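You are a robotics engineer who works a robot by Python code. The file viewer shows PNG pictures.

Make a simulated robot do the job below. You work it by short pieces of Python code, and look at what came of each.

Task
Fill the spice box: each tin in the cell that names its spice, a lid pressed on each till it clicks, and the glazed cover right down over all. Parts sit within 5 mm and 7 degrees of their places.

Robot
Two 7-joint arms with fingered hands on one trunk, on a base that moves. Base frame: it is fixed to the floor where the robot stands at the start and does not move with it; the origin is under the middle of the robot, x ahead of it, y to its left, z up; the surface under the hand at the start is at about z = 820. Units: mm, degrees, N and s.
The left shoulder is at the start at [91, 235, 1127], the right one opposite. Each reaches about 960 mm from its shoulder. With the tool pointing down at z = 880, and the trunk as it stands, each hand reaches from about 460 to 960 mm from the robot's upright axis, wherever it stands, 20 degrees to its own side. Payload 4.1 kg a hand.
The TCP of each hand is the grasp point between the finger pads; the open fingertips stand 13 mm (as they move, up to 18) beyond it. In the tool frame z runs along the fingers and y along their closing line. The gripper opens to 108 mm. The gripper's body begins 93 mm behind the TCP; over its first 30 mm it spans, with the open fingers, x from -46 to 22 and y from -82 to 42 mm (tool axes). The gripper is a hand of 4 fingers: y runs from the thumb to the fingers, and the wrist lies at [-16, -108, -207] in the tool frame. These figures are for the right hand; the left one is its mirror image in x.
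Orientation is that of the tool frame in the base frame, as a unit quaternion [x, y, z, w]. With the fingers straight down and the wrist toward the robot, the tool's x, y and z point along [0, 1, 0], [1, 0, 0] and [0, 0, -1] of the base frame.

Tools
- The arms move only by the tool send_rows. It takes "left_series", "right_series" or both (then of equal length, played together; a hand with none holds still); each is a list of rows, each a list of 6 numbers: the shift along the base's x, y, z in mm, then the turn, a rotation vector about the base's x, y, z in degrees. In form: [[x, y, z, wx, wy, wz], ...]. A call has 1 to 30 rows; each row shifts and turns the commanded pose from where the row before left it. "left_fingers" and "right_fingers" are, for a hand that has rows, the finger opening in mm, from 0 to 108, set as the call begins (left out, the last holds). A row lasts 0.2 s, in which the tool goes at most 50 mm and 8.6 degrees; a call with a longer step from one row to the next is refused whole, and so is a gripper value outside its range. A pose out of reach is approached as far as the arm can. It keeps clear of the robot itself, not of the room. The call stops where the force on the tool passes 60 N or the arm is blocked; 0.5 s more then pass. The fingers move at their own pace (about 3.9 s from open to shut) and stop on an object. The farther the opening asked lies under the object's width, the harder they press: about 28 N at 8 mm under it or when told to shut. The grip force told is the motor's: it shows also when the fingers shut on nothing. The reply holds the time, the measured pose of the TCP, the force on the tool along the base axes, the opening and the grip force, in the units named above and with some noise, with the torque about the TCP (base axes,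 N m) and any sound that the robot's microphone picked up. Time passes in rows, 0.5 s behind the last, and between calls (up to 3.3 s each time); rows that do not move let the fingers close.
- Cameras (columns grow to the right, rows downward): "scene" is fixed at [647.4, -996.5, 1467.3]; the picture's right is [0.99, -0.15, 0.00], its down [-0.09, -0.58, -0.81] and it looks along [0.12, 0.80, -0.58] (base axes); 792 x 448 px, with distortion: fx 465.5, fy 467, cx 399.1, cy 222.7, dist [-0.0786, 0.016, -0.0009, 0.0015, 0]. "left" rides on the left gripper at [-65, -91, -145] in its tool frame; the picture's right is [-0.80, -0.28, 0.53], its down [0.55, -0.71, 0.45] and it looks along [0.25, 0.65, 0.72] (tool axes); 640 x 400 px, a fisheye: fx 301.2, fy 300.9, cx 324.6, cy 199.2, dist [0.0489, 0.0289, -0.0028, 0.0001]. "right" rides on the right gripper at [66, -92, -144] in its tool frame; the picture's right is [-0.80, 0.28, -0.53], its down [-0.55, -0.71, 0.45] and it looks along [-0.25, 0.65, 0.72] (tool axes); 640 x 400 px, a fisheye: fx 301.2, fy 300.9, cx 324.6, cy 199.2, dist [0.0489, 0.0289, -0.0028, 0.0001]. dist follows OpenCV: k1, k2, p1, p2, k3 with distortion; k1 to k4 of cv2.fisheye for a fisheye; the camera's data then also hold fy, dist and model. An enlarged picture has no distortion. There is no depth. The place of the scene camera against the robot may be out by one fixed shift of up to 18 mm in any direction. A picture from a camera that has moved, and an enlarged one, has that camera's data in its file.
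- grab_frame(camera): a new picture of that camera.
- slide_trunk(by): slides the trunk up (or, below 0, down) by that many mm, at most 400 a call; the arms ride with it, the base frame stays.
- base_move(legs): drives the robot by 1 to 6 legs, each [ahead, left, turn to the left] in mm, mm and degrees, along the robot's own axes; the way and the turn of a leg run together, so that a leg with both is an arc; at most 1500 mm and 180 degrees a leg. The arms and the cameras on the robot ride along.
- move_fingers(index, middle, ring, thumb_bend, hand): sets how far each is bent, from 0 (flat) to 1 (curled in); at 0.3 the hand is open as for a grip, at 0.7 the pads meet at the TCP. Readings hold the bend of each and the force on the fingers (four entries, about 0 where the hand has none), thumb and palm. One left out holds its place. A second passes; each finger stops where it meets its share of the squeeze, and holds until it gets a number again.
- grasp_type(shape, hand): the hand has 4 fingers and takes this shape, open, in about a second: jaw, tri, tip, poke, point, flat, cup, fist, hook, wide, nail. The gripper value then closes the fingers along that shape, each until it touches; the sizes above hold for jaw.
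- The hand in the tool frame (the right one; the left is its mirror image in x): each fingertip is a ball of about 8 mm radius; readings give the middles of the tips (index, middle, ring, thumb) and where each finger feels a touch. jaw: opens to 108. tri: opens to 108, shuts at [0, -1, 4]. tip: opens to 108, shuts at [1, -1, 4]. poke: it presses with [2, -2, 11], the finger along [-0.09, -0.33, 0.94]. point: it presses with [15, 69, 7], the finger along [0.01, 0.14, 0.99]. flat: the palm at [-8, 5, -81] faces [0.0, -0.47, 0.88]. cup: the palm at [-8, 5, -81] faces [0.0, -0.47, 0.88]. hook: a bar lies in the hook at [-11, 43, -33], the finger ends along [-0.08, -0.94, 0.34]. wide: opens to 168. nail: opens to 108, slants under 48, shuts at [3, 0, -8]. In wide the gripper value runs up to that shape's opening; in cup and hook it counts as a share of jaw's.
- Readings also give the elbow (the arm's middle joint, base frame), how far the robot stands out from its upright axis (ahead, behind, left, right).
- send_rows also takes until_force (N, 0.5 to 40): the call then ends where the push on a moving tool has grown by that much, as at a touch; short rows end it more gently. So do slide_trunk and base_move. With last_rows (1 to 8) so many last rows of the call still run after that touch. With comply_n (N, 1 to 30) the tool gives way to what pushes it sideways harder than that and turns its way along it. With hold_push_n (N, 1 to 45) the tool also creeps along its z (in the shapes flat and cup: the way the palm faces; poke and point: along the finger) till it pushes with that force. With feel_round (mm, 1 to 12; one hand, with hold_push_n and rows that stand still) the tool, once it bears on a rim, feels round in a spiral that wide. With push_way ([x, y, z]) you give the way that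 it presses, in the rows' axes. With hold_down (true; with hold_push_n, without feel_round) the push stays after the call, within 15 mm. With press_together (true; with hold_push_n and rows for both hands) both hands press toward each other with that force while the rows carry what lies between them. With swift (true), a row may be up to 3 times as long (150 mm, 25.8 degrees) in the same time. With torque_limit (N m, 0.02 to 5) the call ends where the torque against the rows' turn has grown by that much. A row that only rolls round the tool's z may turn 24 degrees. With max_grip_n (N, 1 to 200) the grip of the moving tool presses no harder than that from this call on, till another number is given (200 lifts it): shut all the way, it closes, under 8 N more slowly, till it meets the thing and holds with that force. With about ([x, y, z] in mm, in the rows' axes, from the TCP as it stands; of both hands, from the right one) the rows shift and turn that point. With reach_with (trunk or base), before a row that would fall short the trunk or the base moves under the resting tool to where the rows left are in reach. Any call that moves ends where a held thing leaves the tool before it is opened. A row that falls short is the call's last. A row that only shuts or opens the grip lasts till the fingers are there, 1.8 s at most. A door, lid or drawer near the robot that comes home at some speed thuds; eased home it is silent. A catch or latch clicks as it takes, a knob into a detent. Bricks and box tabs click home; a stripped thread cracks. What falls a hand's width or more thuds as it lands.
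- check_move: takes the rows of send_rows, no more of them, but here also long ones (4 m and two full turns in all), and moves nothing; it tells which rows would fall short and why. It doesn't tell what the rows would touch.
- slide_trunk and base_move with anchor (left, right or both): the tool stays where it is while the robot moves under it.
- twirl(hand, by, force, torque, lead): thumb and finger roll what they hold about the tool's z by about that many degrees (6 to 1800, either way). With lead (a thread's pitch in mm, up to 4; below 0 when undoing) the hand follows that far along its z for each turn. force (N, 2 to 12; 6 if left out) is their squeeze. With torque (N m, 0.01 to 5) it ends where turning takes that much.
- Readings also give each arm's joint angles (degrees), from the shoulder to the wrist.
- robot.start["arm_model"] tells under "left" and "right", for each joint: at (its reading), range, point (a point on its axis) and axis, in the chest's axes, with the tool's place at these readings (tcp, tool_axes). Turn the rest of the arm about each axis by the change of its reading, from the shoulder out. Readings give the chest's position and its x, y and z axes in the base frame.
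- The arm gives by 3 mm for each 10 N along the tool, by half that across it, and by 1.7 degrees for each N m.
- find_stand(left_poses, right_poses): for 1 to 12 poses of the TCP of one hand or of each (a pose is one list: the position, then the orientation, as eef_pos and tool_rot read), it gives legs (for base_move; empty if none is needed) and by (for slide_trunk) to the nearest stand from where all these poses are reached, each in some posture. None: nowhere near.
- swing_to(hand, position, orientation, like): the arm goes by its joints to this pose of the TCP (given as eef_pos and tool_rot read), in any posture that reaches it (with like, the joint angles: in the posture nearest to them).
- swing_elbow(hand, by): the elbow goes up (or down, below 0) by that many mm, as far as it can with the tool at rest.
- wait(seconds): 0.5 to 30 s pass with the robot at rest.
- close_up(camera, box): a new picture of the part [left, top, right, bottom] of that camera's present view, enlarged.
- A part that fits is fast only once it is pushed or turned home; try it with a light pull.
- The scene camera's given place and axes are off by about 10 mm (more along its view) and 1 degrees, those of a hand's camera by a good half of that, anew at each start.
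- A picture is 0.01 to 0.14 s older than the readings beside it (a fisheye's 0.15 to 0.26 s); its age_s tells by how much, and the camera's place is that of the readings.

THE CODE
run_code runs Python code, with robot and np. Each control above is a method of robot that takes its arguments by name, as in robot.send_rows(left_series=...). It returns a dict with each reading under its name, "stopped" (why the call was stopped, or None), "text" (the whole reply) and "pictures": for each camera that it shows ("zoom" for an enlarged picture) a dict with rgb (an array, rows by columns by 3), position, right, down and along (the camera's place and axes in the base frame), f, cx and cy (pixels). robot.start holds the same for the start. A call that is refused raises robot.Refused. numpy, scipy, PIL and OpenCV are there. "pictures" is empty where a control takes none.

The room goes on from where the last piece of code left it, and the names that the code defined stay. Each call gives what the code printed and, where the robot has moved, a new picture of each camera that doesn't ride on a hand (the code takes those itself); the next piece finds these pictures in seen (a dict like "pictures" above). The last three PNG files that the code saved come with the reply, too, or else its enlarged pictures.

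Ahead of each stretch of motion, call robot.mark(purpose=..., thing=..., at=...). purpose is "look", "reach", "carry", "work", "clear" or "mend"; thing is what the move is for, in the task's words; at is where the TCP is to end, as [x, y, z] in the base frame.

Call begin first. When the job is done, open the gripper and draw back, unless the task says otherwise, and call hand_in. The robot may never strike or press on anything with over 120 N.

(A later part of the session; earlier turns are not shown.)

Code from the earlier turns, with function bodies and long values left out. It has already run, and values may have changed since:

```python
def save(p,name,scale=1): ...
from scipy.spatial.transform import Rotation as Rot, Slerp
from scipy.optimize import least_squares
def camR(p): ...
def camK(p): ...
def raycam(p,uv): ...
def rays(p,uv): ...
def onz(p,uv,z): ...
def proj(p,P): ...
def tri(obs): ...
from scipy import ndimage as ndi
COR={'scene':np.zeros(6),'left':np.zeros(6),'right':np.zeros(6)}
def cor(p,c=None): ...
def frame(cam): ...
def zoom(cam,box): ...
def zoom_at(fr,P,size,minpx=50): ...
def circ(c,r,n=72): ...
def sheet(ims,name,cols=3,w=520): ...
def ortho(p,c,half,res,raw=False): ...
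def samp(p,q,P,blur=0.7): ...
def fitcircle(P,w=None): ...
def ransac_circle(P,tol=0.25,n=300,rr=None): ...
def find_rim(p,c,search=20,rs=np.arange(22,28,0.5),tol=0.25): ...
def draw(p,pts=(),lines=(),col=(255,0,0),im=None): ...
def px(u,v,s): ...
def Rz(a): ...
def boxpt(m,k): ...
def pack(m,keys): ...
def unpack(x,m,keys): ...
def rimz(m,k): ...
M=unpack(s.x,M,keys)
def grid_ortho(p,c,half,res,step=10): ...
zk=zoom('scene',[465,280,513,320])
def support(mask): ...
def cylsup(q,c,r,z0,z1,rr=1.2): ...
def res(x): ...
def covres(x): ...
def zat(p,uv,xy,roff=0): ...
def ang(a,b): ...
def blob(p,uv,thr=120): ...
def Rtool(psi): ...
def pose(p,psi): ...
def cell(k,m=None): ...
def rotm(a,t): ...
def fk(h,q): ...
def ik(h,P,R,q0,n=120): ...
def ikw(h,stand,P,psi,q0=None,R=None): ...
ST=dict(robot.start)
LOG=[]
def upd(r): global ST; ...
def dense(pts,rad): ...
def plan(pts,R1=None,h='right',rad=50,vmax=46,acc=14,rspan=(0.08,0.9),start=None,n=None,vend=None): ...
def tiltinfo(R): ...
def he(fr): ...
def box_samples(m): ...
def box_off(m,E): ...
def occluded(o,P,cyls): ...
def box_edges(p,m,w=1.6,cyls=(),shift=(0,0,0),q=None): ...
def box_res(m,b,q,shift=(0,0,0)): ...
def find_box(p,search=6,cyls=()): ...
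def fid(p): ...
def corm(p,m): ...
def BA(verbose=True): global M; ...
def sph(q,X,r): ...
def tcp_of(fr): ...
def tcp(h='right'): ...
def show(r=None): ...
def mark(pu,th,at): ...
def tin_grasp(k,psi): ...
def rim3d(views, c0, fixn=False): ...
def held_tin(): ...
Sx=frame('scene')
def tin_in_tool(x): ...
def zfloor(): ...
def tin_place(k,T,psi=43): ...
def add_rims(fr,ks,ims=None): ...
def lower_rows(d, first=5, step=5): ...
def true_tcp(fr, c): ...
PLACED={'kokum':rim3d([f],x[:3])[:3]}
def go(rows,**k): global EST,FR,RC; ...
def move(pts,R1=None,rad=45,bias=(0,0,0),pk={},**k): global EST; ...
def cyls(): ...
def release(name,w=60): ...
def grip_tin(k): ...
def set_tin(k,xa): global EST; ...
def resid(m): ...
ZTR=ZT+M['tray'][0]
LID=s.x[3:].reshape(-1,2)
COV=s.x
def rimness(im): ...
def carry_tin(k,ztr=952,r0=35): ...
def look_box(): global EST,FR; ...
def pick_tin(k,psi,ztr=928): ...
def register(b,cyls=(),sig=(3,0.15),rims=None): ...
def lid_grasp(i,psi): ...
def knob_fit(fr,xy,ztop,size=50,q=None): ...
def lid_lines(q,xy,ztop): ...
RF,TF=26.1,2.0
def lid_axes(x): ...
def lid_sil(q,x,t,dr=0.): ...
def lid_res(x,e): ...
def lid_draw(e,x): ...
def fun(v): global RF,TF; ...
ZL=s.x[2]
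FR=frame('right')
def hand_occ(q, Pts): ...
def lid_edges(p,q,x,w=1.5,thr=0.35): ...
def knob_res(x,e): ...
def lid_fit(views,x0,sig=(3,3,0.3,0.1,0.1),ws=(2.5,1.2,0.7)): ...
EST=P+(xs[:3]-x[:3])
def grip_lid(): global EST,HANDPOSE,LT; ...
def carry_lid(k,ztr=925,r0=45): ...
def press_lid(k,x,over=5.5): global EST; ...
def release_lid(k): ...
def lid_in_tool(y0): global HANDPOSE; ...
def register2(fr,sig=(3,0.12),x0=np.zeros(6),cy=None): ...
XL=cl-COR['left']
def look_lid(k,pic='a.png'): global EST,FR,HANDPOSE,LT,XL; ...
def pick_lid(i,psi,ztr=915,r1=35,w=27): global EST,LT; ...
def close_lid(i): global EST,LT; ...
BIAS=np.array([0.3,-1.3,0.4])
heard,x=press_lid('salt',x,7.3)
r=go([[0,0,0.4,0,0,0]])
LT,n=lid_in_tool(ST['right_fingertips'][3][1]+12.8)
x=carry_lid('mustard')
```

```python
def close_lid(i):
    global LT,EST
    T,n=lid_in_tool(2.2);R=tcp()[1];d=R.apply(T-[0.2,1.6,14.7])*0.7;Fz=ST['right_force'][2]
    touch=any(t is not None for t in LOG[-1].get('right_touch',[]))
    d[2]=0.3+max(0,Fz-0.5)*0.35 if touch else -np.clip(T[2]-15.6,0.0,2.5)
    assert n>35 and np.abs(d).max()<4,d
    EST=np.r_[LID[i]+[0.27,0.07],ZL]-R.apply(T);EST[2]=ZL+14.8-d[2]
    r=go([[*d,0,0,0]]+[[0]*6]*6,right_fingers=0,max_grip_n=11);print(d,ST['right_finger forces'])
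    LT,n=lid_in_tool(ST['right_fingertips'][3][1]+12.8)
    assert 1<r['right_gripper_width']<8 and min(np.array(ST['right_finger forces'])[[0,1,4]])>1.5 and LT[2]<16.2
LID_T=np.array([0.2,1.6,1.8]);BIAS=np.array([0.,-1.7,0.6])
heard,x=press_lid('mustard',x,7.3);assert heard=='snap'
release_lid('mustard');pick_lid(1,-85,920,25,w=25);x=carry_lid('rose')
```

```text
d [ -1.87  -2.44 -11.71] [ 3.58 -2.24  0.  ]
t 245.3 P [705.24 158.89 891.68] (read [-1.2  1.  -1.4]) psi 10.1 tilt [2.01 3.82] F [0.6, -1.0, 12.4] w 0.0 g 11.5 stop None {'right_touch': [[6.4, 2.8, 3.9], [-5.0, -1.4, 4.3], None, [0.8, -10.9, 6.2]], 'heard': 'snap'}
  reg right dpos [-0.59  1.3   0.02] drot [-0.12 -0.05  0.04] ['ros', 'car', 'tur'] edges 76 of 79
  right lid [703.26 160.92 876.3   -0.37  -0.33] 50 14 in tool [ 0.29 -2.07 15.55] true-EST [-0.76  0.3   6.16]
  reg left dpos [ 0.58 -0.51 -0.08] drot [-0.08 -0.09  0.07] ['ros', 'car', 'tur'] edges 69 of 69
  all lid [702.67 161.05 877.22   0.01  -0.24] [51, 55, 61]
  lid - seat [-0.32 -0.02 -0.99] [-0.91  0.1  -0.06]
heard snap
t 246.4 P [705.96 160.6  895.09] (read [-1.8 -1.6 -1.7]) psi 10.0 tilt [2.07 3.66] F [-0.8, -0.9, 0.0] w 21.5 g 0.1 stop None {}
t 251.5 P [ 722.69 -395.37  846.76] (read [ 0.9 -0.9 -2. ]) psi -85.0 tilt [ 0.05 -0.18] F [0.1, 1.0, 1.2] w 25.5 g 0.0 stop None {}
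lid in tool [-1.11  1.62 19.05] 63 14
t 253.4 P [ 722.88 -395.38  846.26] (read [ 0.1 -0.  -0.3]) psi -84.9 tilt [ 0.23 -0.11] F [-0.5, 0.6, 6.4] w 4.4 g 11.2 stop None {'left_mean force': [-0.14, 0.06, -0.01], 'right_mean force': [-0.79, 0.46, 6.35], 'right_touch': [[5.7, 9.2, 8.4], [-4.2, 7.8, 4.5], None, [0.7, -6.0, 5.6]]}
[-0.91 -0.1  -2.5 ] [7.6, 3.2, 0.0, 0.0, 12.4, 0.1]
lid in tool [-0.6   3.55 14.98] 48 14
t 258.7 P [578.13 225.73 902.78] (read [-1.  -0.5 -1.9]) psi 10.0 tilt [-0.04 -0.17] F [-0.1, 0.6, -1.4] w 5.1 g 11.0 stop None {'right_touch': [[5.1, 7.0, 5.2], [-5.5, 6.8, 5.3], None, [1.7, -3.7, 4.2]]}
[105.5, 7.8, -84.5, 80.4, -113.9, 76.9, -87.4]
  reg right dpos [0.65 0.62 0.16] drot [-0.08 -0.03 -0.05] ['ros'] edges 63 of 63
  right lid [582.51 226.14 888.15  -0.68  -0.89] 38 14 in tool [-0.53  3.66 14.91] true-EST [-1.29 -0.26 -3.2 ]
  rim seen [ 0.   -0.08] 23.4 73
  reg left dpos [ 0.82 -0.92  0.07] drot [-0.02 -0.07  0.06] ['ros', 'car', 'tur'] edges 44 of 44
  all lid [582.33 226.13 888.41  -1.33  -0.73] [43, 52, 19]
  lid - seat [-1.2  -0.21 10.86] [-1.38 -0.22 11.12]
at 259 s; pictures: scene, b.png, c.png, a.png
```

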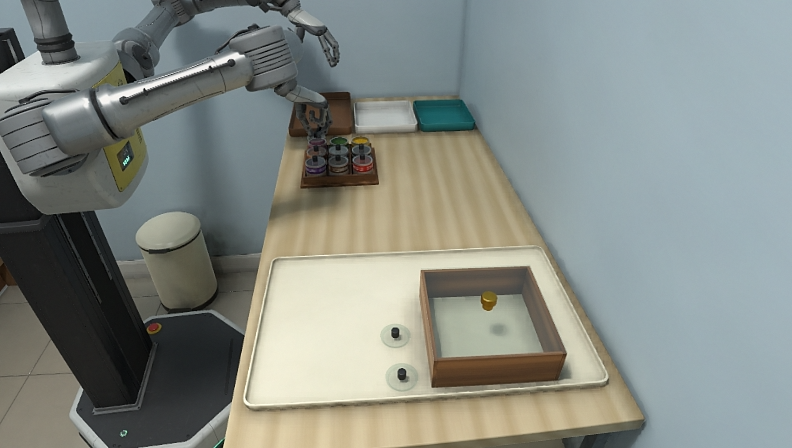

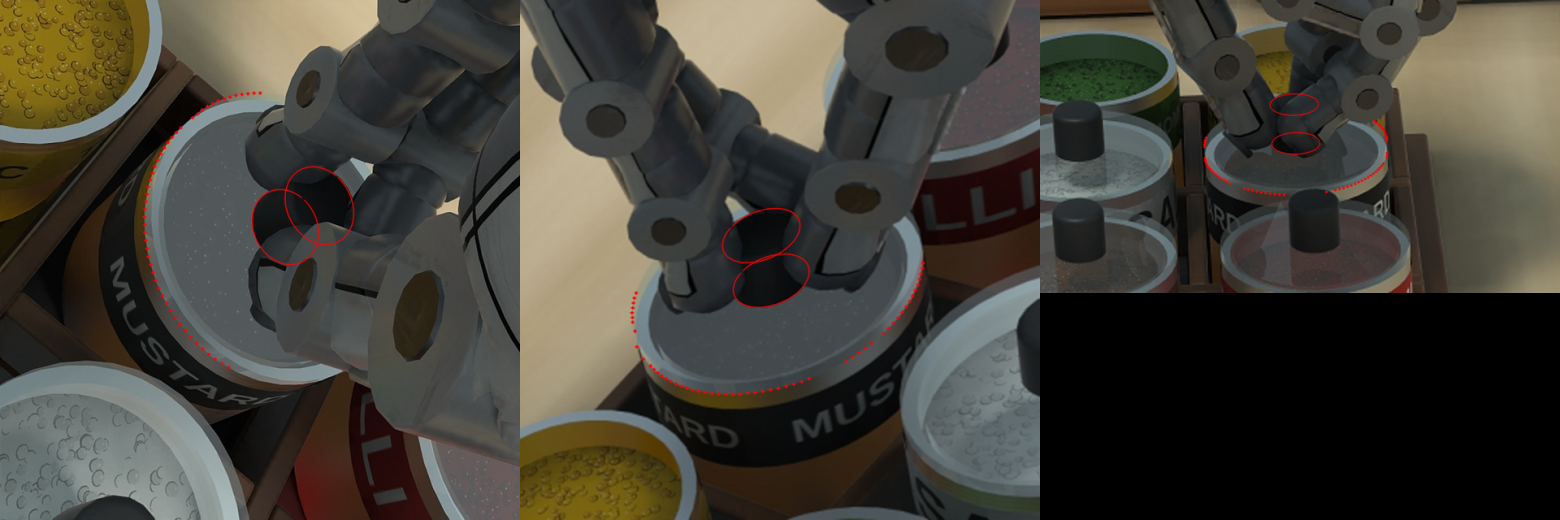

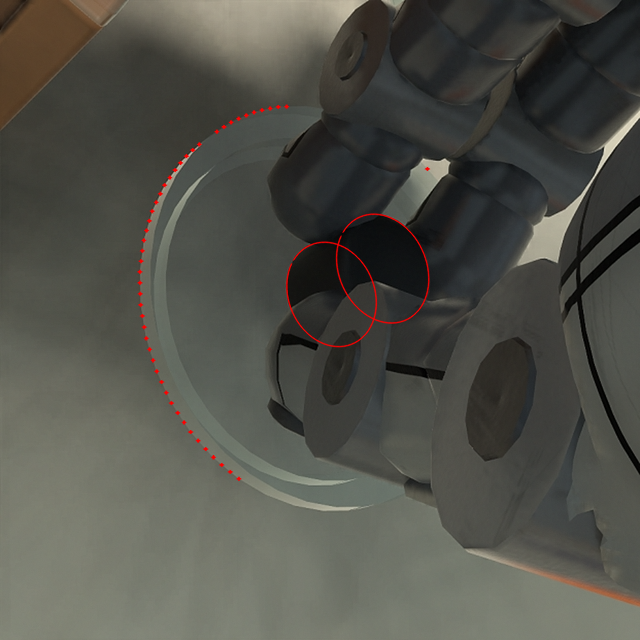

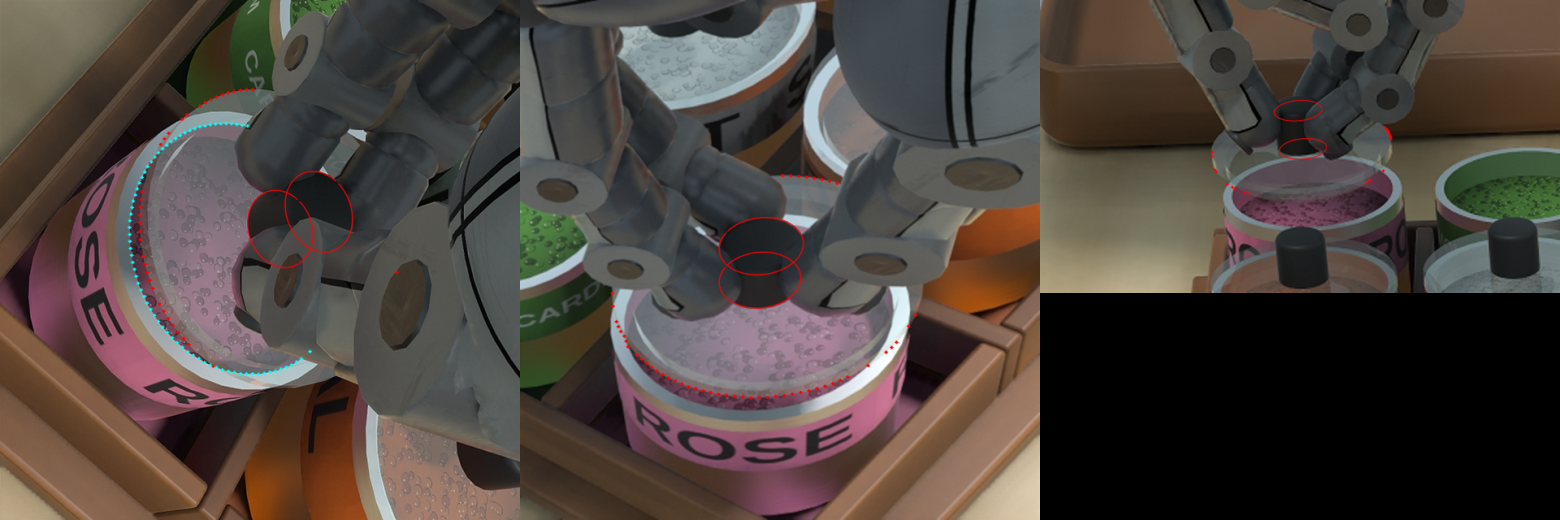

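```python
def close_lid(i):
    global LT,EST
    T,n=lid_in_tool(2.2);P,R=tcp();d=R.apply(T-[0.2,1.6,14.7])*0.6;Fz=ST['right_force'][2]
    touch=any(t is not None for t in LOG[-1].get('right_touch',[]))
    z=(P[2]+ST['right_eef_pos'][2]+1.2)/2
    d[2]=0.3+max(0,Fz-0.5)*0.35 if touch else -np.clip(z-846.4,0.0,2.5)
    assert n>35 and np.abs(d).max()<4,d
    EST=np.r_[LID[i]+[0.27,0.07],ZL]-R.apply(T);EST[2]=ZL+14.5-d[2]
    r=go([[*d,0,0,0]]+[[0]*6]*6,right_fingers=0,max_grip_n=11);print(d,ST['right_finger forces'])
    LT,n=lid_in_tool(ST['right_fingertips'][3][1]+12.8)
    assert 1<r['right_gripper_width']<8 and min(np.array(ST['right_finger forces'])[[0,1,4]])>1.5 and LT[2]<16.2
heard,x=press_lid('rose',x,7.3);assert heard=='snap'
release_lid('rose');pick_lid(5,-85,920,25,w=25);x=carry_lid('cardamom')
```

```text
d [  1.22   0.15 -11.04] [-0.  0.  0.]
t 261.2 P [580.82 225.61 890.32] (read [-0.4  0.6 -0.5]) psi 9.9 tilt [-0.22  0.12] F [-0.1, -2.0, 14.0] w 5.3 g 11.1 stop None {'right_touch': [[5.5, 7.5, 5.4], [-4.7, 7.3, 6.8], None, [2.3, -9.4, 9.3]], 'heard': 'snap'}
  reg right dpos [-0.65  0.81  0.73] drot [-0.02  0.    0.03] [] edges 57 of 57
  right lid [583.84 226.56 876.11  -0.17  -0.87] 49 14 in tool [-0.51  3.68 14.93] true-EST [0.14 0.18 6.33]
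  reg left dpos [ 0.37 -0.76  0.15] drot [-0.05 -0.1   0.08] ['car', 'tur'] edges 42 of 42
  all lid [583.56 226.66 876.57   0.27   0.26] [50, 43, 20]
  lid - seat [ 0.13  0.21 -1.18] [-0.15  0.31 -0.72]
heard snap
t 262.3 P [579.45 225.86 893.18] (read [-2.4  0.8 -1.3]) psi 10.1 tilt [-0.05 -0.07] F [0.4, -0.1, 0.3] w 22.2 g 0.1 stop None {}
t 267.8 P [ 714.9  -464.92  847.77] (read [ 0.1 -0.1 -1.4]) psi -85.2 tilt [-0.17  0.18] F [0.5, -0.2, -0.2] w 25.7 g 0.1 stop None {}
lid in tool [-0.08  0.82 16.42] 59 14
t 269.6 P [ 714.76 -464.69  845.61] (read [ 0.   0.3 -0.8]) psi -85.2 tilt [-0.06  0.21] F [0.1, -0.6, 2.2] w 4.3 g 10.9 stop None {'left_mean force': [0.11, -0.05, 0.1], 'right_mean force': [-0.2, 0.03, 2.49], 'right_touch': [[5.9, 6.8, 6.4], [-4.6, 4.2, 2.7], None, [0.9, -6.4, 3.0]]}
[-0.21  0.45 -1.29] [7.7, 3.5, 0.1, 0.0, 9.7, 0.0]
lid in tool [ 0.78  1.55 15.53] 50 14
t 274.9 P [641.88 222.18 905.03] (read [-0.9  0.4 -1.3]) psi 9.9 tilt [-0.34 -0.14] F [-0.9, -0.4, -0.4] w 5.3 g 11.0 stop None {'right_touch': [[7.4, 5.4, 3.6], [-4.0, 3.9, 3.6], None, [0.5, -6.8, 4.2]]}
[103.8, 8.7, -85.3, 70.8, -112.4, 72.0, -97.2]
  reg right dpos [-0.13  0.91  0.31] drot [-0.16 -0.03  0.03] ['car'] edges 67 of 67
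  right lid [642.88 223.93 890.31  -0.44   1.08] 23 14 in tool [ 1.    1.31 15.22] true-EST [-2.35  0.09 -1.29]
  rim seen [-0.03 -0.12] 23.32 74
  reg left dpos [ 0.37 -1.03 -0.12] drot [-0.05 -0.13  0.06] ['car', 'tur'] edges 62 of 62
  all lid [642.29 224.27 890.9    1.25   0.9 ] [23, 49, 48]
  lid - seat [-2.71  0.22 13.01] [-3.3   0.57 13.6 ]
at 275 s; pictures: scene, b.png, c.png, a.png
```

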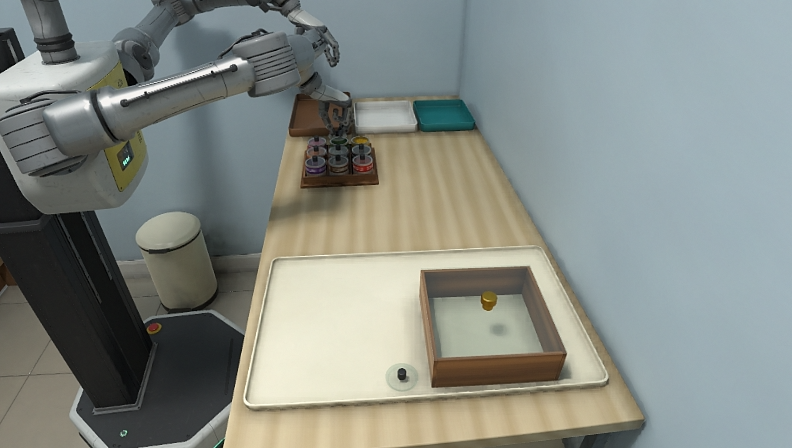

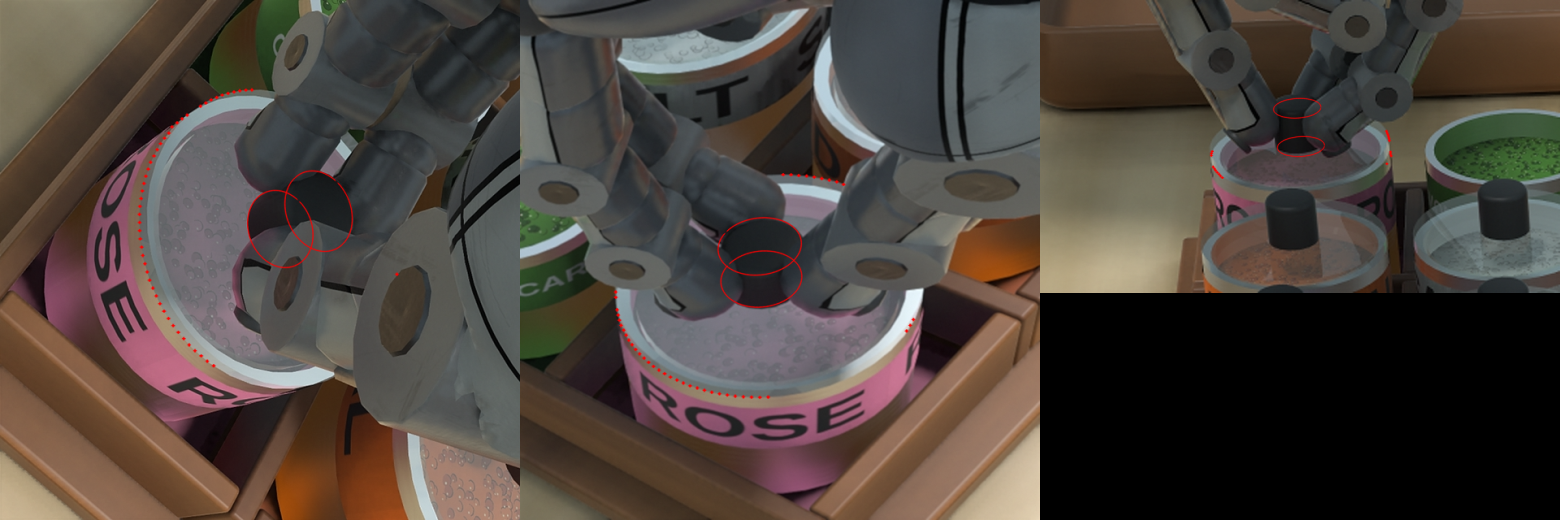

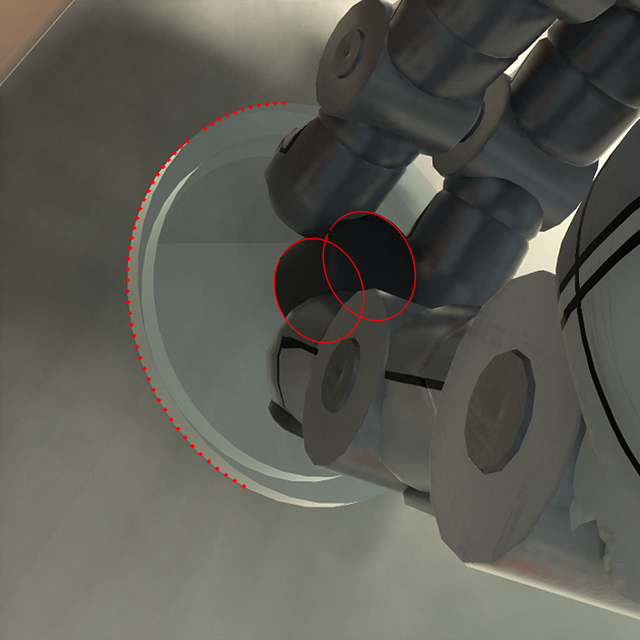

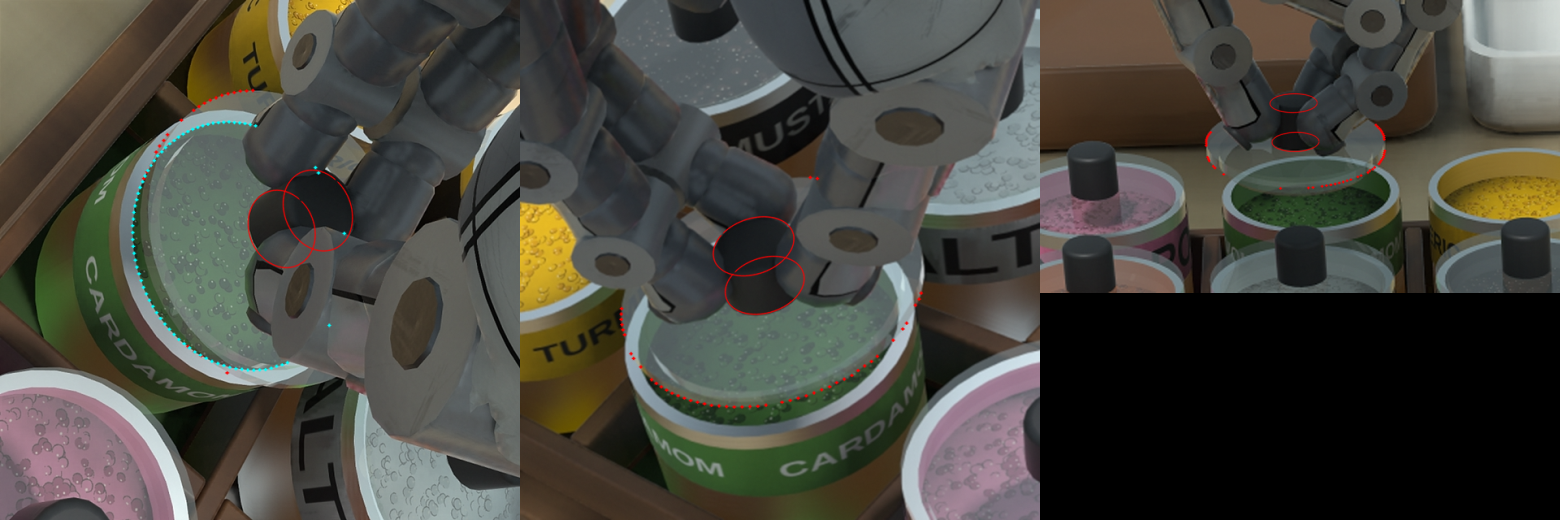

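```python
heard,x=press_lid('cardamom',x,7.3);assert heard=='snap'
BIAS=np.array([0.9,-1.4,1.2])
release_lid('cardamom');pick_lid(8,-87,920,25,w=25);x=carry_lid('turmeric')
```

```text
d [  3.16  -0.37 -13.4 ] [ 0. -0.  0.]
t 277.4 P [647.02 222.63 890.69] (read [-2.3 -0.3  0.5]) psi 10.0 tilt [-0.08  0.07] F [-1.9, -1.5, 14.0] w 4.6 g 11.1 stop None {'right_touch': [[6.5, 7.1, 6.3], [-5.7, 3.5, 6.4], None, [1.6, -9.7, 7.0]], 'heard': 'snap'}
  reg right dpos [-0.69  0.17 -0.28] drot [-0.02  0.   -0.06] [] edges 60 of 60
  right lid [647.11 223.43 875.39  -0.23  -0.61] 52 14 in tool [ 0.61  0.99 15.04] true-EST [1.25 0.26 5.6 ]
  reg left dpos [ 0.02 -1.02  0.15] drot [-0.05 -0.16  0.09] ['tur'] edges 62 of 62
  all lid [646.87 223.36 874.93   0.31  -2.24] [42, 58, 32]
  lid - seat [ 1.52 -0.27 -1.91] [ 1.27 -0.35 -2.37]
heard snap
t 278.5 P [647.42 221.22 894.05] (read [-0.9  0.1 -1.8]) psi 10.1 tilt [-0.22 -0.05] F [0.2, 0.2, 0.8] w 21.1 g 0.2 stop None {}
t 284.7 P [ 712.81 -549.6   845.22] (read [ 0.5 -0.4  0.2]) psi -86.8 tilt [-0.09  0.05] F [-1.4, -0.9, 2.2] w 25.2 g 0.1 stop None {'right_touch': [[12.4, 20.7, 13.1], None, None, [1.4, -24.4, 13.5]]}
lid in tool [-0.34  1.72 14.37] 56 14
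t 287.6 P [ 714.85 -548.39  846.09] (read [-1.2 -0.4 -0.6]) psi -86.8 tilt [-0.01  0.07] F [-0.5, 0.9, -0.2] w 5.9 g 7.3 stop None {'left_mean force': [0.02, -0.26, -0.08], 'right_mean force': [-0.03, 0.02, 0.35], 'right_touch': [[4.6, 6.4, 5.1], [-4.3, 6.2, 6.4], None, [0.3, -5.3, 3.7]]}
[-0.32 -0.09  0.9 ] [3.3, 5.1, 0.1, 0.0, 7.1, 0.1]
lid in tool [ 0.49  2.62 14.91] 50 14
t 293.9 P [703.15 220.91 908.04] (read [-0.7  0.5 -1.2]) psi 10.1 tilt [ 0.06 -0.15] F [0.2, -0.1, 0.1] w 6.7 g 7.8 stop None {'right_touch': [[6.2, 5.8, 3.9], [-4.2, 6.1, 3.9], None, [0.7, -4.3, 3.7]]}
[102.1, 7.7, -84.8, 59.1, -111.0, 67.7, -107.9]
  reg right dpos [ 0.43  1.19 -0.7 ] drot [-0.12 -0.02 -0.04] ['tur'] edges 75 of 76
  right lid [706.41 222.7  892.55  -0.35  -0.45] 37 14 in tool [ 0.47  2.92 14.93] true-EST [-0.19  0.67  1.29]
  rim seen [-0.07 -0.11] 23.34 74
  reg left dpos [-0.61 -0.64 -0.51] drot [-0.04 -0.14 -0.04] ['tur'] edges 80 of 80
  all lid [705.72 223.06 893.54   1.01  -2.09] [43, 47, 20]
  lid - seat [ 0.13  0.68 15.27] [-0.56  1.03 16.26]
at 294 s; pictures: scene, b.png, c.png, a.png
```

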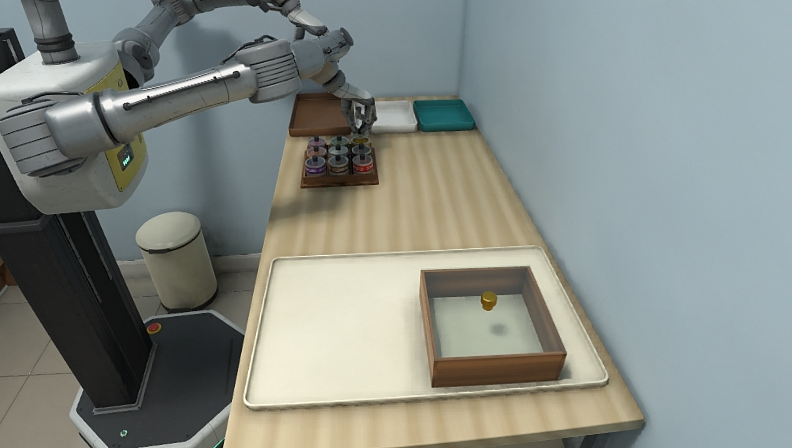

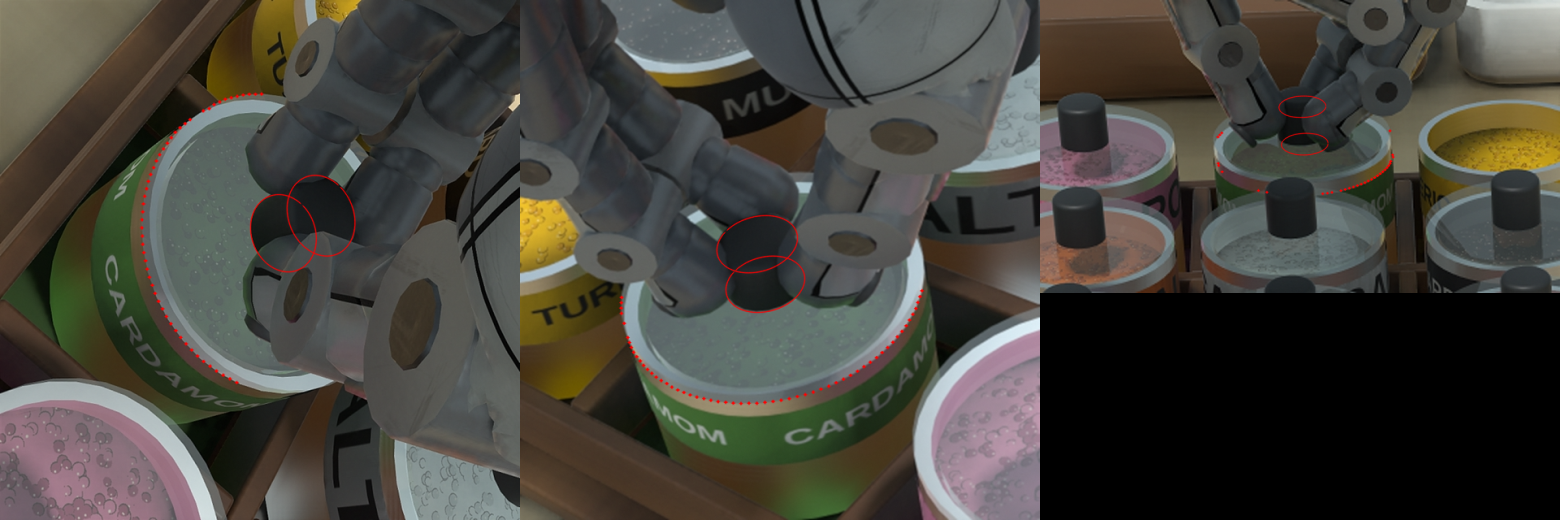

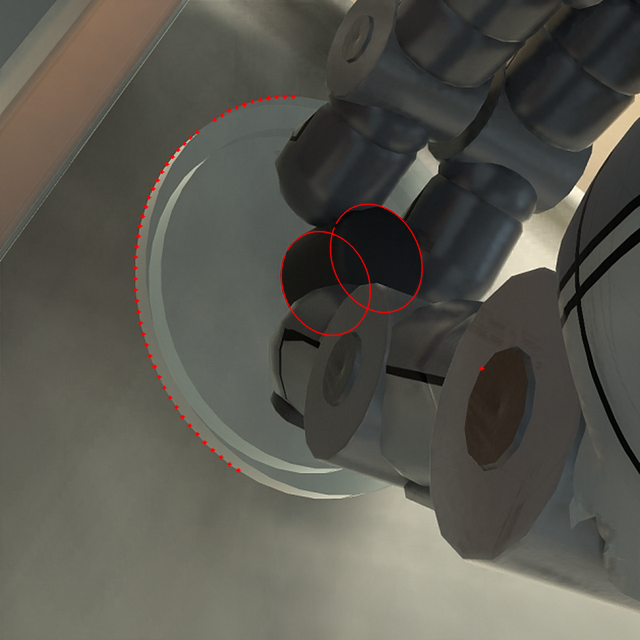

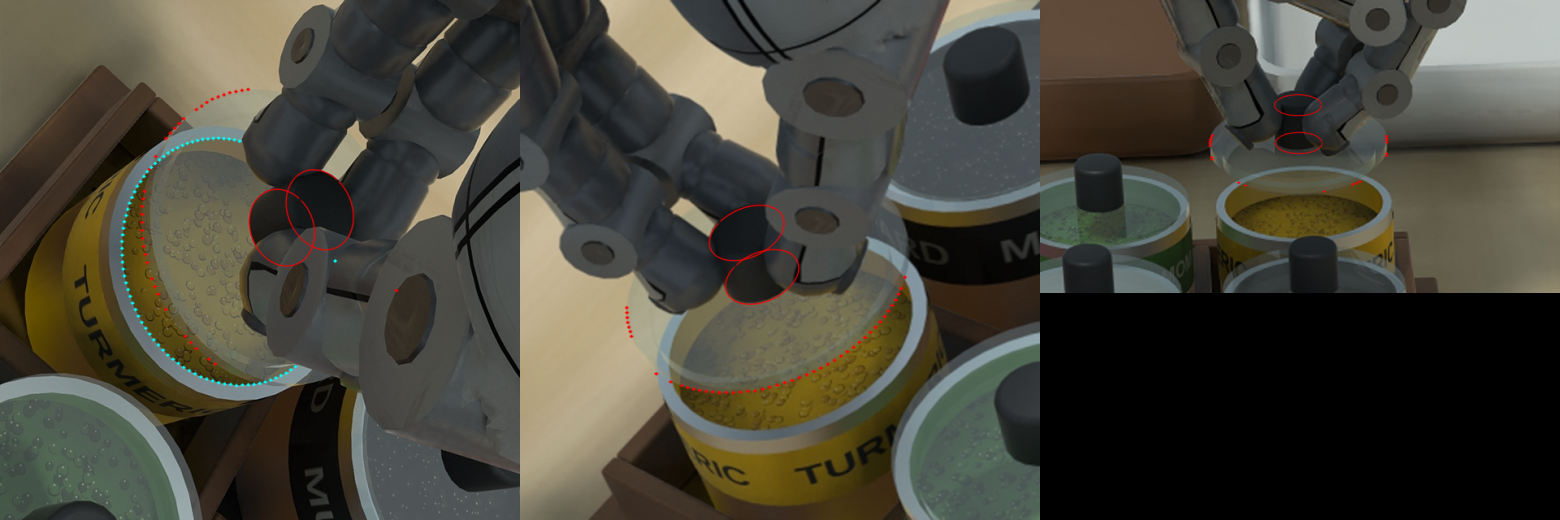

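```python
x[3:5]=[0.3,-0.9]
heard,x=press_lid('turmeric',x,7.0);assert heard=='snap'
release_lid('turmeric')
CW,CH,CI=COV[3],COV[4],COV[5]
def covR(y): return (Rot.from_rotvec(np.radians([-y[4],y[3],0]))*Rot.from_euler('z',y[5],degrees=True)).as_matrix()
def cov_samples(dim):
    cw,ch,ci=dim;S=[];Dr=[]
    for k in range(4):
        B=Rz(90*k)
        for w,z in((cw,0),(ci,0),(cw,ch),(ci,ch)):
            for s_ in np.linspace(-88,88,14): S.append(B@[w,s_,z]);Dr.append(B@[0,1,0])
        for z in np.linspace(0.1,0.9,7): S.append(B@[cw-0.3,cw-0.3,z*ch]);Dr.append([0,0,1.])
    return np.array(S),np.array(Dr)
def raybox(X,d,lo,hi):
    t1=(lo-X)/d;t2=(hi-X)/d;tn=np.minimum(t1,t2).max(1);tf=np.maximum(t1,t2).min(1);return (tf>np.maximum(tn,0))
def cov_occ(y,o,Pw,e=0.6):
    A=covR(y);X=(Pw-y[:3])@A;d=(o-y[:3])@A-X+1e-9;occ=np.zeros(len(X),bool)
    for k in range(4):
        B=Rz(90*k);occ|=raybox(X@B,d@B+1e-9,np.array([CI+e,-CW+e,e]),np.array([CW-e,CW-e,CH-e]))
    return occ
def cov_edges(p,q,y,w,cy=()):
    S,Dr=cov_samples((CW,CH,CI));A=covR(y);Pw=S@A.T+y[:3];Dw=Dr@A.T;o=q['position']
    v=Pw-o;v/=np.linalg.norm(v,axis=1)[:,None];n=np.cross(v,Dw);n/=np.linalg.norm(n,axis=1)[:,None]
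    d=np.linspace(-w,w,41)
    im=np.mean([samp(p,q,Pw[:,None]+n[:,None]*d[None,:,None]+Dw[:,None]*s_) for s_ in(-3,-1.5,0,1.5,3)],0)
    sg=max(1.5,0.25/(d[1]-d[0]));g=np.linalg.norm(ndi.gaussian_filter1d(im,sg,axis=1,order=1),axis=-1)/(d[1]-d[0])
    ok=~np.isnan(g).any(1);g=np.nan_to_num(g);j=g.argmax(1);ok&=(j>1)&(j<39)&(g.max(1)>14)
    ok&=~cov_occ(y,o,Pw)&~hand_occ(q,Pw)&~occluded(o,Pw,cy)
    uv=proj(q,(Pw+n*d[j][:,None])[ok]) if ok.any() else np.zeros((0,2))
    return dict(p=p,q=q,i=np.nonzero(ok)[0],uv=uv,d=rays(q,uv) if ok.any() else np.zeros((0,3)))
def cov_res(y,e,dim=None):
    S,Dr=SD if dim is None else cov_samples(dim);A=covR(y);Pw=S[e['i']]@A.T+y[:3];Dw=Dr[e['i']]@A.T
    n=np.cross(e['d'],Dw);n/=np.linalg.norm(n,axis=1)[:,None];return ((Pw-e['q']['position'])*n).sum(1)
SD=cov_samples((CW,CH,CI))
def cov_fit(views,y0,sig=(5,5,5,3,3,3),ws=(3,1.5,0.9),cy=()):
    y=np.array(y0,float)
    for w in ws:
        E=[cov_edges(p,q,y,w,cy) for p,q in views]
        def fun(y,fs):
            r=np.concatenate([cov_res(y,e) for e in E])/0.3;return np.r_[np.sign(r)*fs*np.sqrt(np.log1p((r/fs)**2)),(y-y0)/np.array(sig)]
        for fs in(w*1.5,1): y=least_squares(fun,y,args=(fs,),x_scale='jac').x
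    for e in E: e['good']=np.abs(cov_res(y,e))<0.5
    print('  cover',y,[(int(e['good'].sum()),len(e['i'])) for e in E]);return y,E
def cov_draw(e): return draw(e['p'],e['uv'][~e['good']],col=(255,0,0),im=draw(e['p'],e['uv'][e['good']],col=(0,255,255)))
HANDPOSE=tcp()
zcov2=zoom('scene',[410,260,575,395])
Y,E=cov_fit([(zcov2,cor(zcov2))],np.r_[COV[:2],ZTR,0,0,COV[2]],sig=(5,5,.01,.01,.01,3),ws=(2,1))
s=least_squares(lambda v:cov_res(np.r_[v[:2],ZTR,0,0,v[2]],E[0],v[3:]),np.r_[Y[:2],Y[5],CW,CH,CI],loss='cauchy',f_scale=.3);print(s.x,COV)
print('top',zat(zk,px(795,249,2),COV[:2],13-0.7),'head bottom',zat(zk,px(765,606,2),COV[:2],-13),'stem bottom',zat(zk,px(752,683,2),COV[:2],-8.75))
sheet([cov_draw(E[0])],'a.png',1,1200)
```

```text
d [  0.36  -0.99 -15.93] [-0. -0.  0.]
t 296.4 P [704.72 219.98 890.  ] (read [-0.8 -1.2  0. ]) psi 10.0 tilt [ 0.09 -0.05] F [-1.3, -0.1, 11.3] w 6.2 g 10.6 stop None {'right_touch': [[5.3, 9.1, 7.1], [-4.6, 4.9, 7.2], None, [3.1, -9.6, 7.1]], 'heard': 'snap'}
  reg right dpos [-0.19  0.14  0.25] drot [-0.04  0.   -0.04] [] edges 72 of 72
  right lid [707.43 220.94 875.54  -0.53   0.04] 46 14 in tool [ 0.47  3.05 14.74] true-EST [ 0.53 -0.81  5.73]
  reg left dpos [-0.24 -0.87  0.4 ] drot [-0.06 -0.17  0.03] [] edges 77 of 77
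  all lid [707.33 220.98 875.26   0.87  -1.83] [44, 52, 20]
  lid - seat [ 1.15 -1.09 -1.74] [ 1.04 -1.05 -2.02]
heard snap
t 297.5 P [705.23 220.38 894.03] (read [-1.6  0.  -1.2]) psi 10.0 tilt [ 0.07 -0.12] F [-0.1, -0.3, -0.1] w 22.0 g 0.1 stop None {}
  cover [ 868.51 -479.14  825.02   -0.     -0.01   -4.48] [(170, 181)]
[ 868.26 -479.35   -4.48  101.78   66.07   96.08] [ 868.41 -479.37   -4.43  101.61   65.62   95.85]
top 918.1880550017004 head bottom 906.2861713449685 stem bottom 894.0613779041842
at 297 s; pictures: scene, b.png, a.png
```

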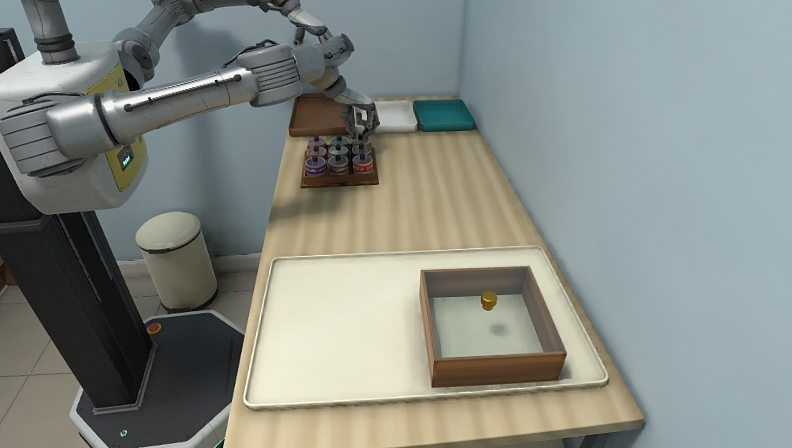

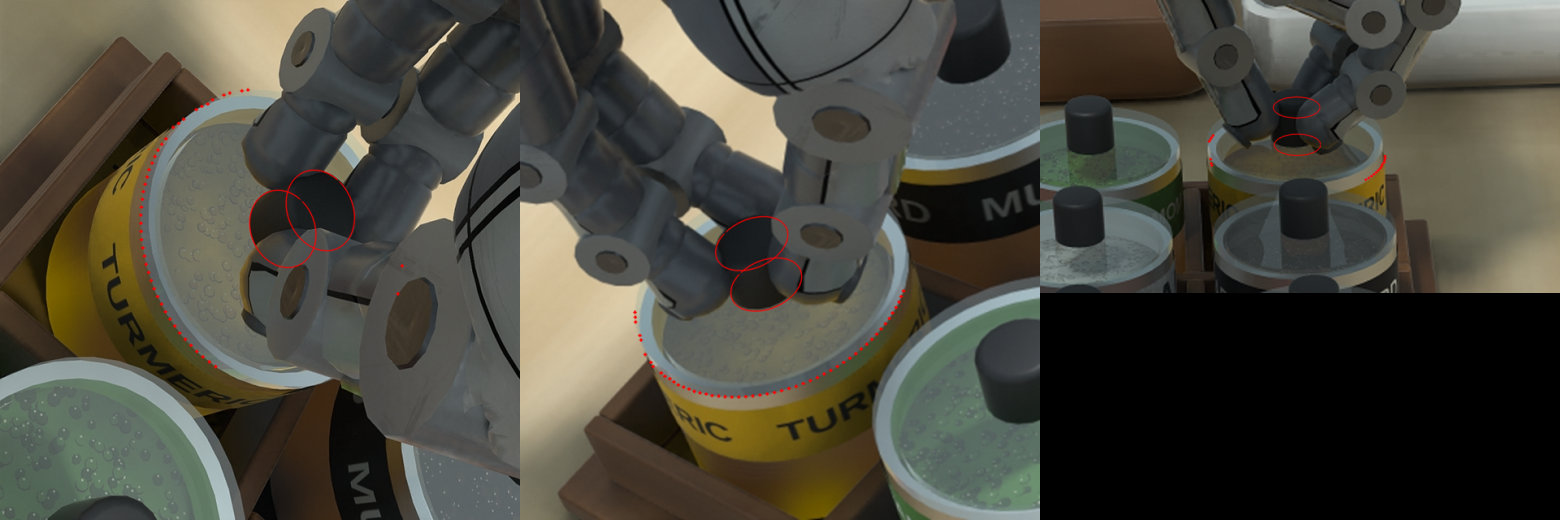

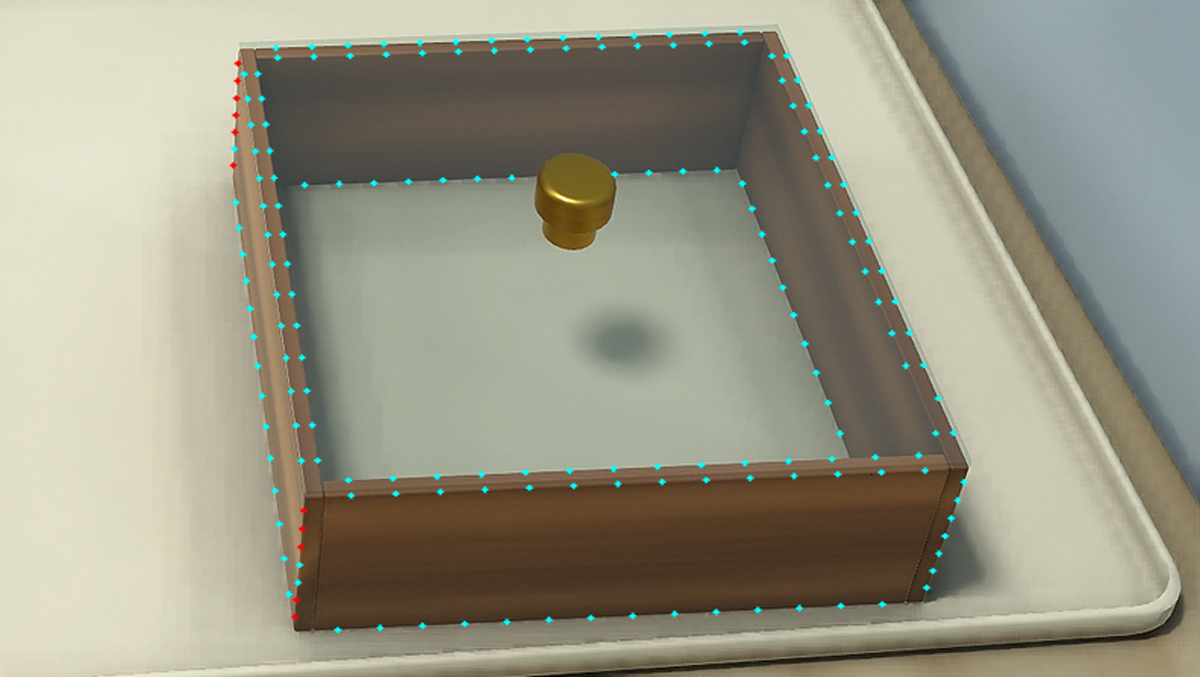

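```python
CW,CH,CI=s.x[3:];SD=cov_samples((CW,CH,CI));Y=np.r_[s.x[:2],ZTR,0,0,s.x[2]]
PSC=-20;G=np.r_[Y[:2],914.8]-Rtool(PSC).apply([-0.4,1.0,0])
print(robot.check_move(right_series=np.array([[*(G+[0,0,40]-EST),0,0,-30],[0,0,-40,0,0,0],[0,0,90,0,0,0],[*(M['box'][:2]-G[:2]),0,0,0,2.6],[0,0,-88,0,0,0]]).tolist())['text'])
mark('reach','glazed cover',G)
move([[*EST[:2],935],[*G[:2],972],G],Rtool(PSC),rad=[25,30],bias=-np.array([0.3,-1.2,0.8]),right_fingers=44,pk=dict(rspan=(0.08,0.86),vend=6))
HANDPOSE=tcp();print(EST,ST['right_joint angles'])
ps=zoom_at(Sx,G,80,30);q=cor(ps);P,R=tcp();tips=P+R.apply(ST['right_fingertips'])
pk_=zoom_at(FR,G,70);
sheet([draw(ps,lines=[sph(q,X,8) for X in tips]),draw(pk_,lines=[proj(cor(pk_),circ([*Y[:2],z],r_)) for z,r_ in((917.2,13),(906.3,13),(894,8.8))])],'a.png',2,780)
FL=frame('left');pl=zoom_at(FL,np.r_[M['box'][:2],860],270);pS=zoom('scene',[295,128,385,192]);sheet([pl,pS],'b.png',1,1200)
bs=find_box(pS,2,[(c[0],c[1],c[2],c[3]+3,c[4]+1) for c in cyls()]);print(bs['shift'],bs['n'])
```

```text
every row is in reach
right fingertips at the last pose, as now bent (base frame): [[663.0, 167.0, 911.0], [657.0, 148.0, 911.0], [628.0, 139.0, 981.0], [623.0, 168.0, 912.0]]
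t 303.5 P [ 865.78 -476.54  912.47] (read [-0.4 -1.3 -1. ]) psi -19.8 tilt [-0.01  0.2 ] F [-0.7, 0.1, 0.9] w 44.4 g 0.1 stop None {}
[ 867.46 -478.63  914.8 ] [81.5, 68.6, -86.7, 58.4, -96.6, 50.5, -143.5]
[ 0.04  0.34 -0.08] 80
at 304 s; pictures: scene, a.png
```

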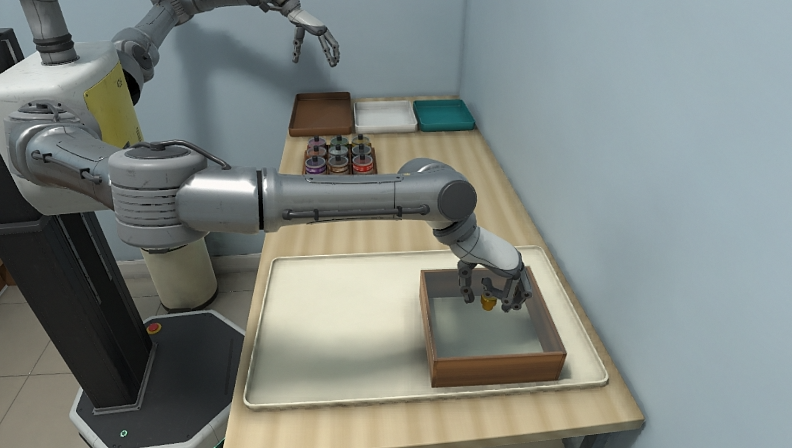

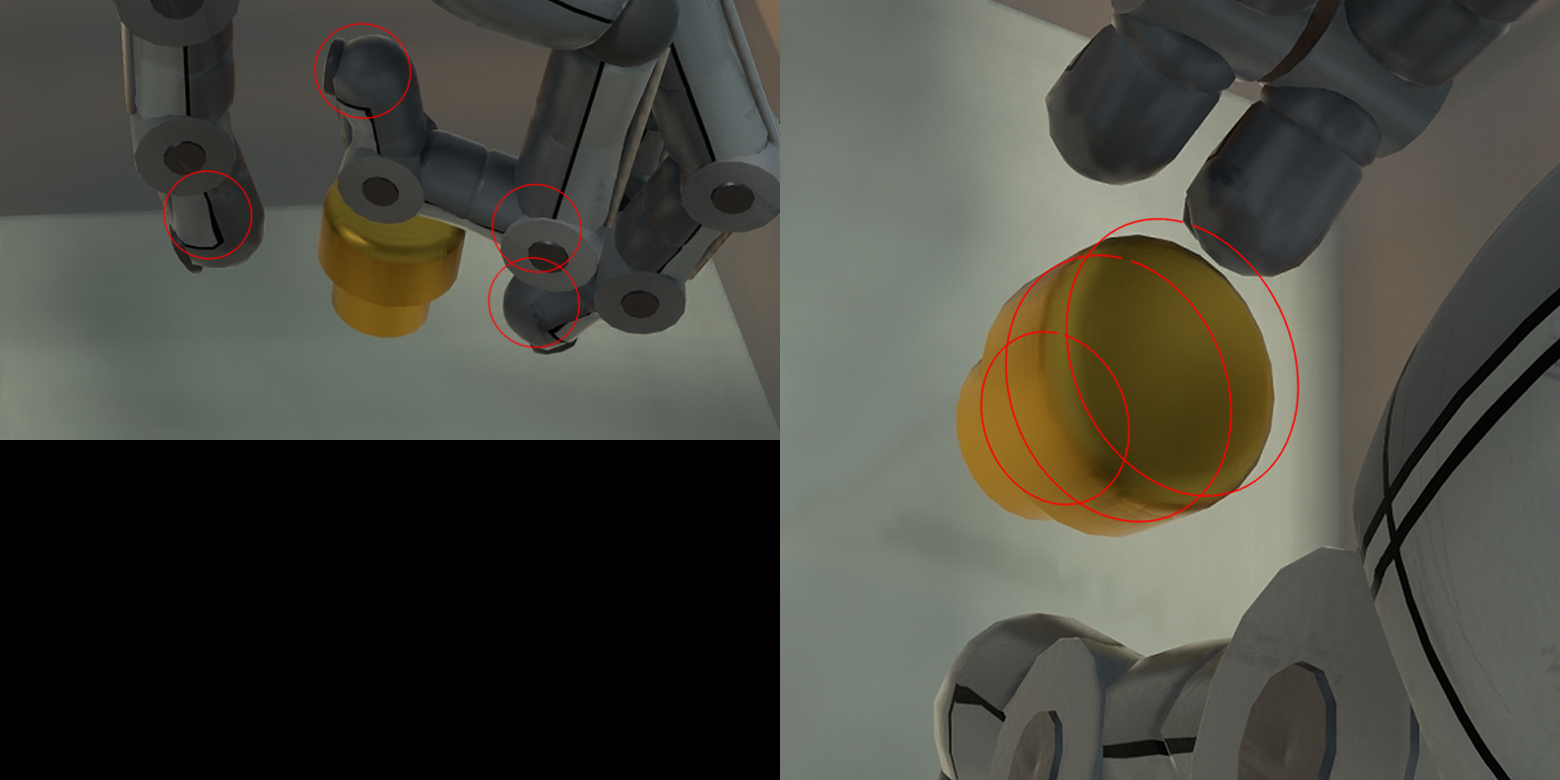

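```python
g=pk_['rgb'].astype(float);m=ndi.binary_fill_holes(ndi.binary_opening((g[...,0]-g[...,2])/(g.sum(-1)+10)>0.17,iterations=2));lab,n=ndi.label(m);m=lab==1+np.argmax(ndi.sum(m,lab,range(1,n+1)));sp=support(m);q=cor(pk_)
def ksup(v): return np.maximum(cylsup(q,v[:2],v[3],v[2]-11.9,v[2],1.8),cylsup(q,v[:2],8.75,v[2]-24.1,v[2]-12))
s=least_squares(lambda v:np.r_[ksup(v)-sp,(v[3]-12.8)*20],np.r_[Y[:2],918,13]);KT=R.inv().apply(s.x[:3]-P);print(s.x,np.std(s.fun),'knob top in tool',KT)
cl=register2(FL,sig=(1.5,.1),x0=XL);KNOB={}
for k,c in PLACED.items():
    V=[]
    for fr,cc in((FL,cl),(Sx,COR['scene'])):
        p=zoom_at(fr,c+[0,0,8],70,30);V.append((p,cor(p,cc)))
    best=None
    for dx in(-1,0,1):
      for dy in (-0.8,0.5):
        xx,E_=lid_fit(V,np.r_[c+[dx,dy,TF],0,0],sig=(2,2,1,1,1),ws=(1.0,0.6));n=sum(len(e['uv']) for e in E_)
        if best is None or n>best[0]: best=(n,xx,E_)
    n,xx,E_=best;KNOB[k]=(xx,E_);print(k,'off cell',xx[:2]-cell(k),'above seat %.2f'%(xx[2]-c[2]-TF),'tilt',xx[3:],n)
sheet([lid_draw(E_[0],xx) for xx,E_ in KNOB.values()],'a.png',3,420);sheet([pl,pS],'d.png',2,790)
```

```text
[ 866.12 -476.16  918.97   12.73] 0.6692577131272862 knob top in tool [ 0.5   0.18 -6.5 ]
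  reg left dpos [-0.77  0.38 -0.51] drot [-0.02 -0.12  0.15] [] edges 93 of 93
kokum off cell [0.14 0.99] above seat 0.01 tilt [-0.18 -0.07] 217
cumin off cell [-0.86  0.22] above seat 0.13 tilt [-0.05 -0.04] 203
dal off cell [ 0.54 -0.85] above seat 0.17 tilt [-0.02 -0.05] 205
chilli off cell [2.08 0.1 ] above seat 0.06 tilt [0.01 0.03] 216
salt off cell [-1.14  0.17] above seat 0.11 tilt [-0.08 -0.05] 217
rose off cell [-0.78  0.55] above seat 0.07 tilt [-0.01 -0.06] 188
mustard off cell [ 1.45 -0.28] above seat 0.16 tilt [-0.07  0.03] 200
cardamom off cell [ 1.84 -0.74] above seat 0.04 tilt [0.07 0.28] 173
turmeric off cell [ 1.46 -0.48] above seat 0.07 tilt [0.   0.22] 166
at 304 s; pictures: a.png, d.png
```

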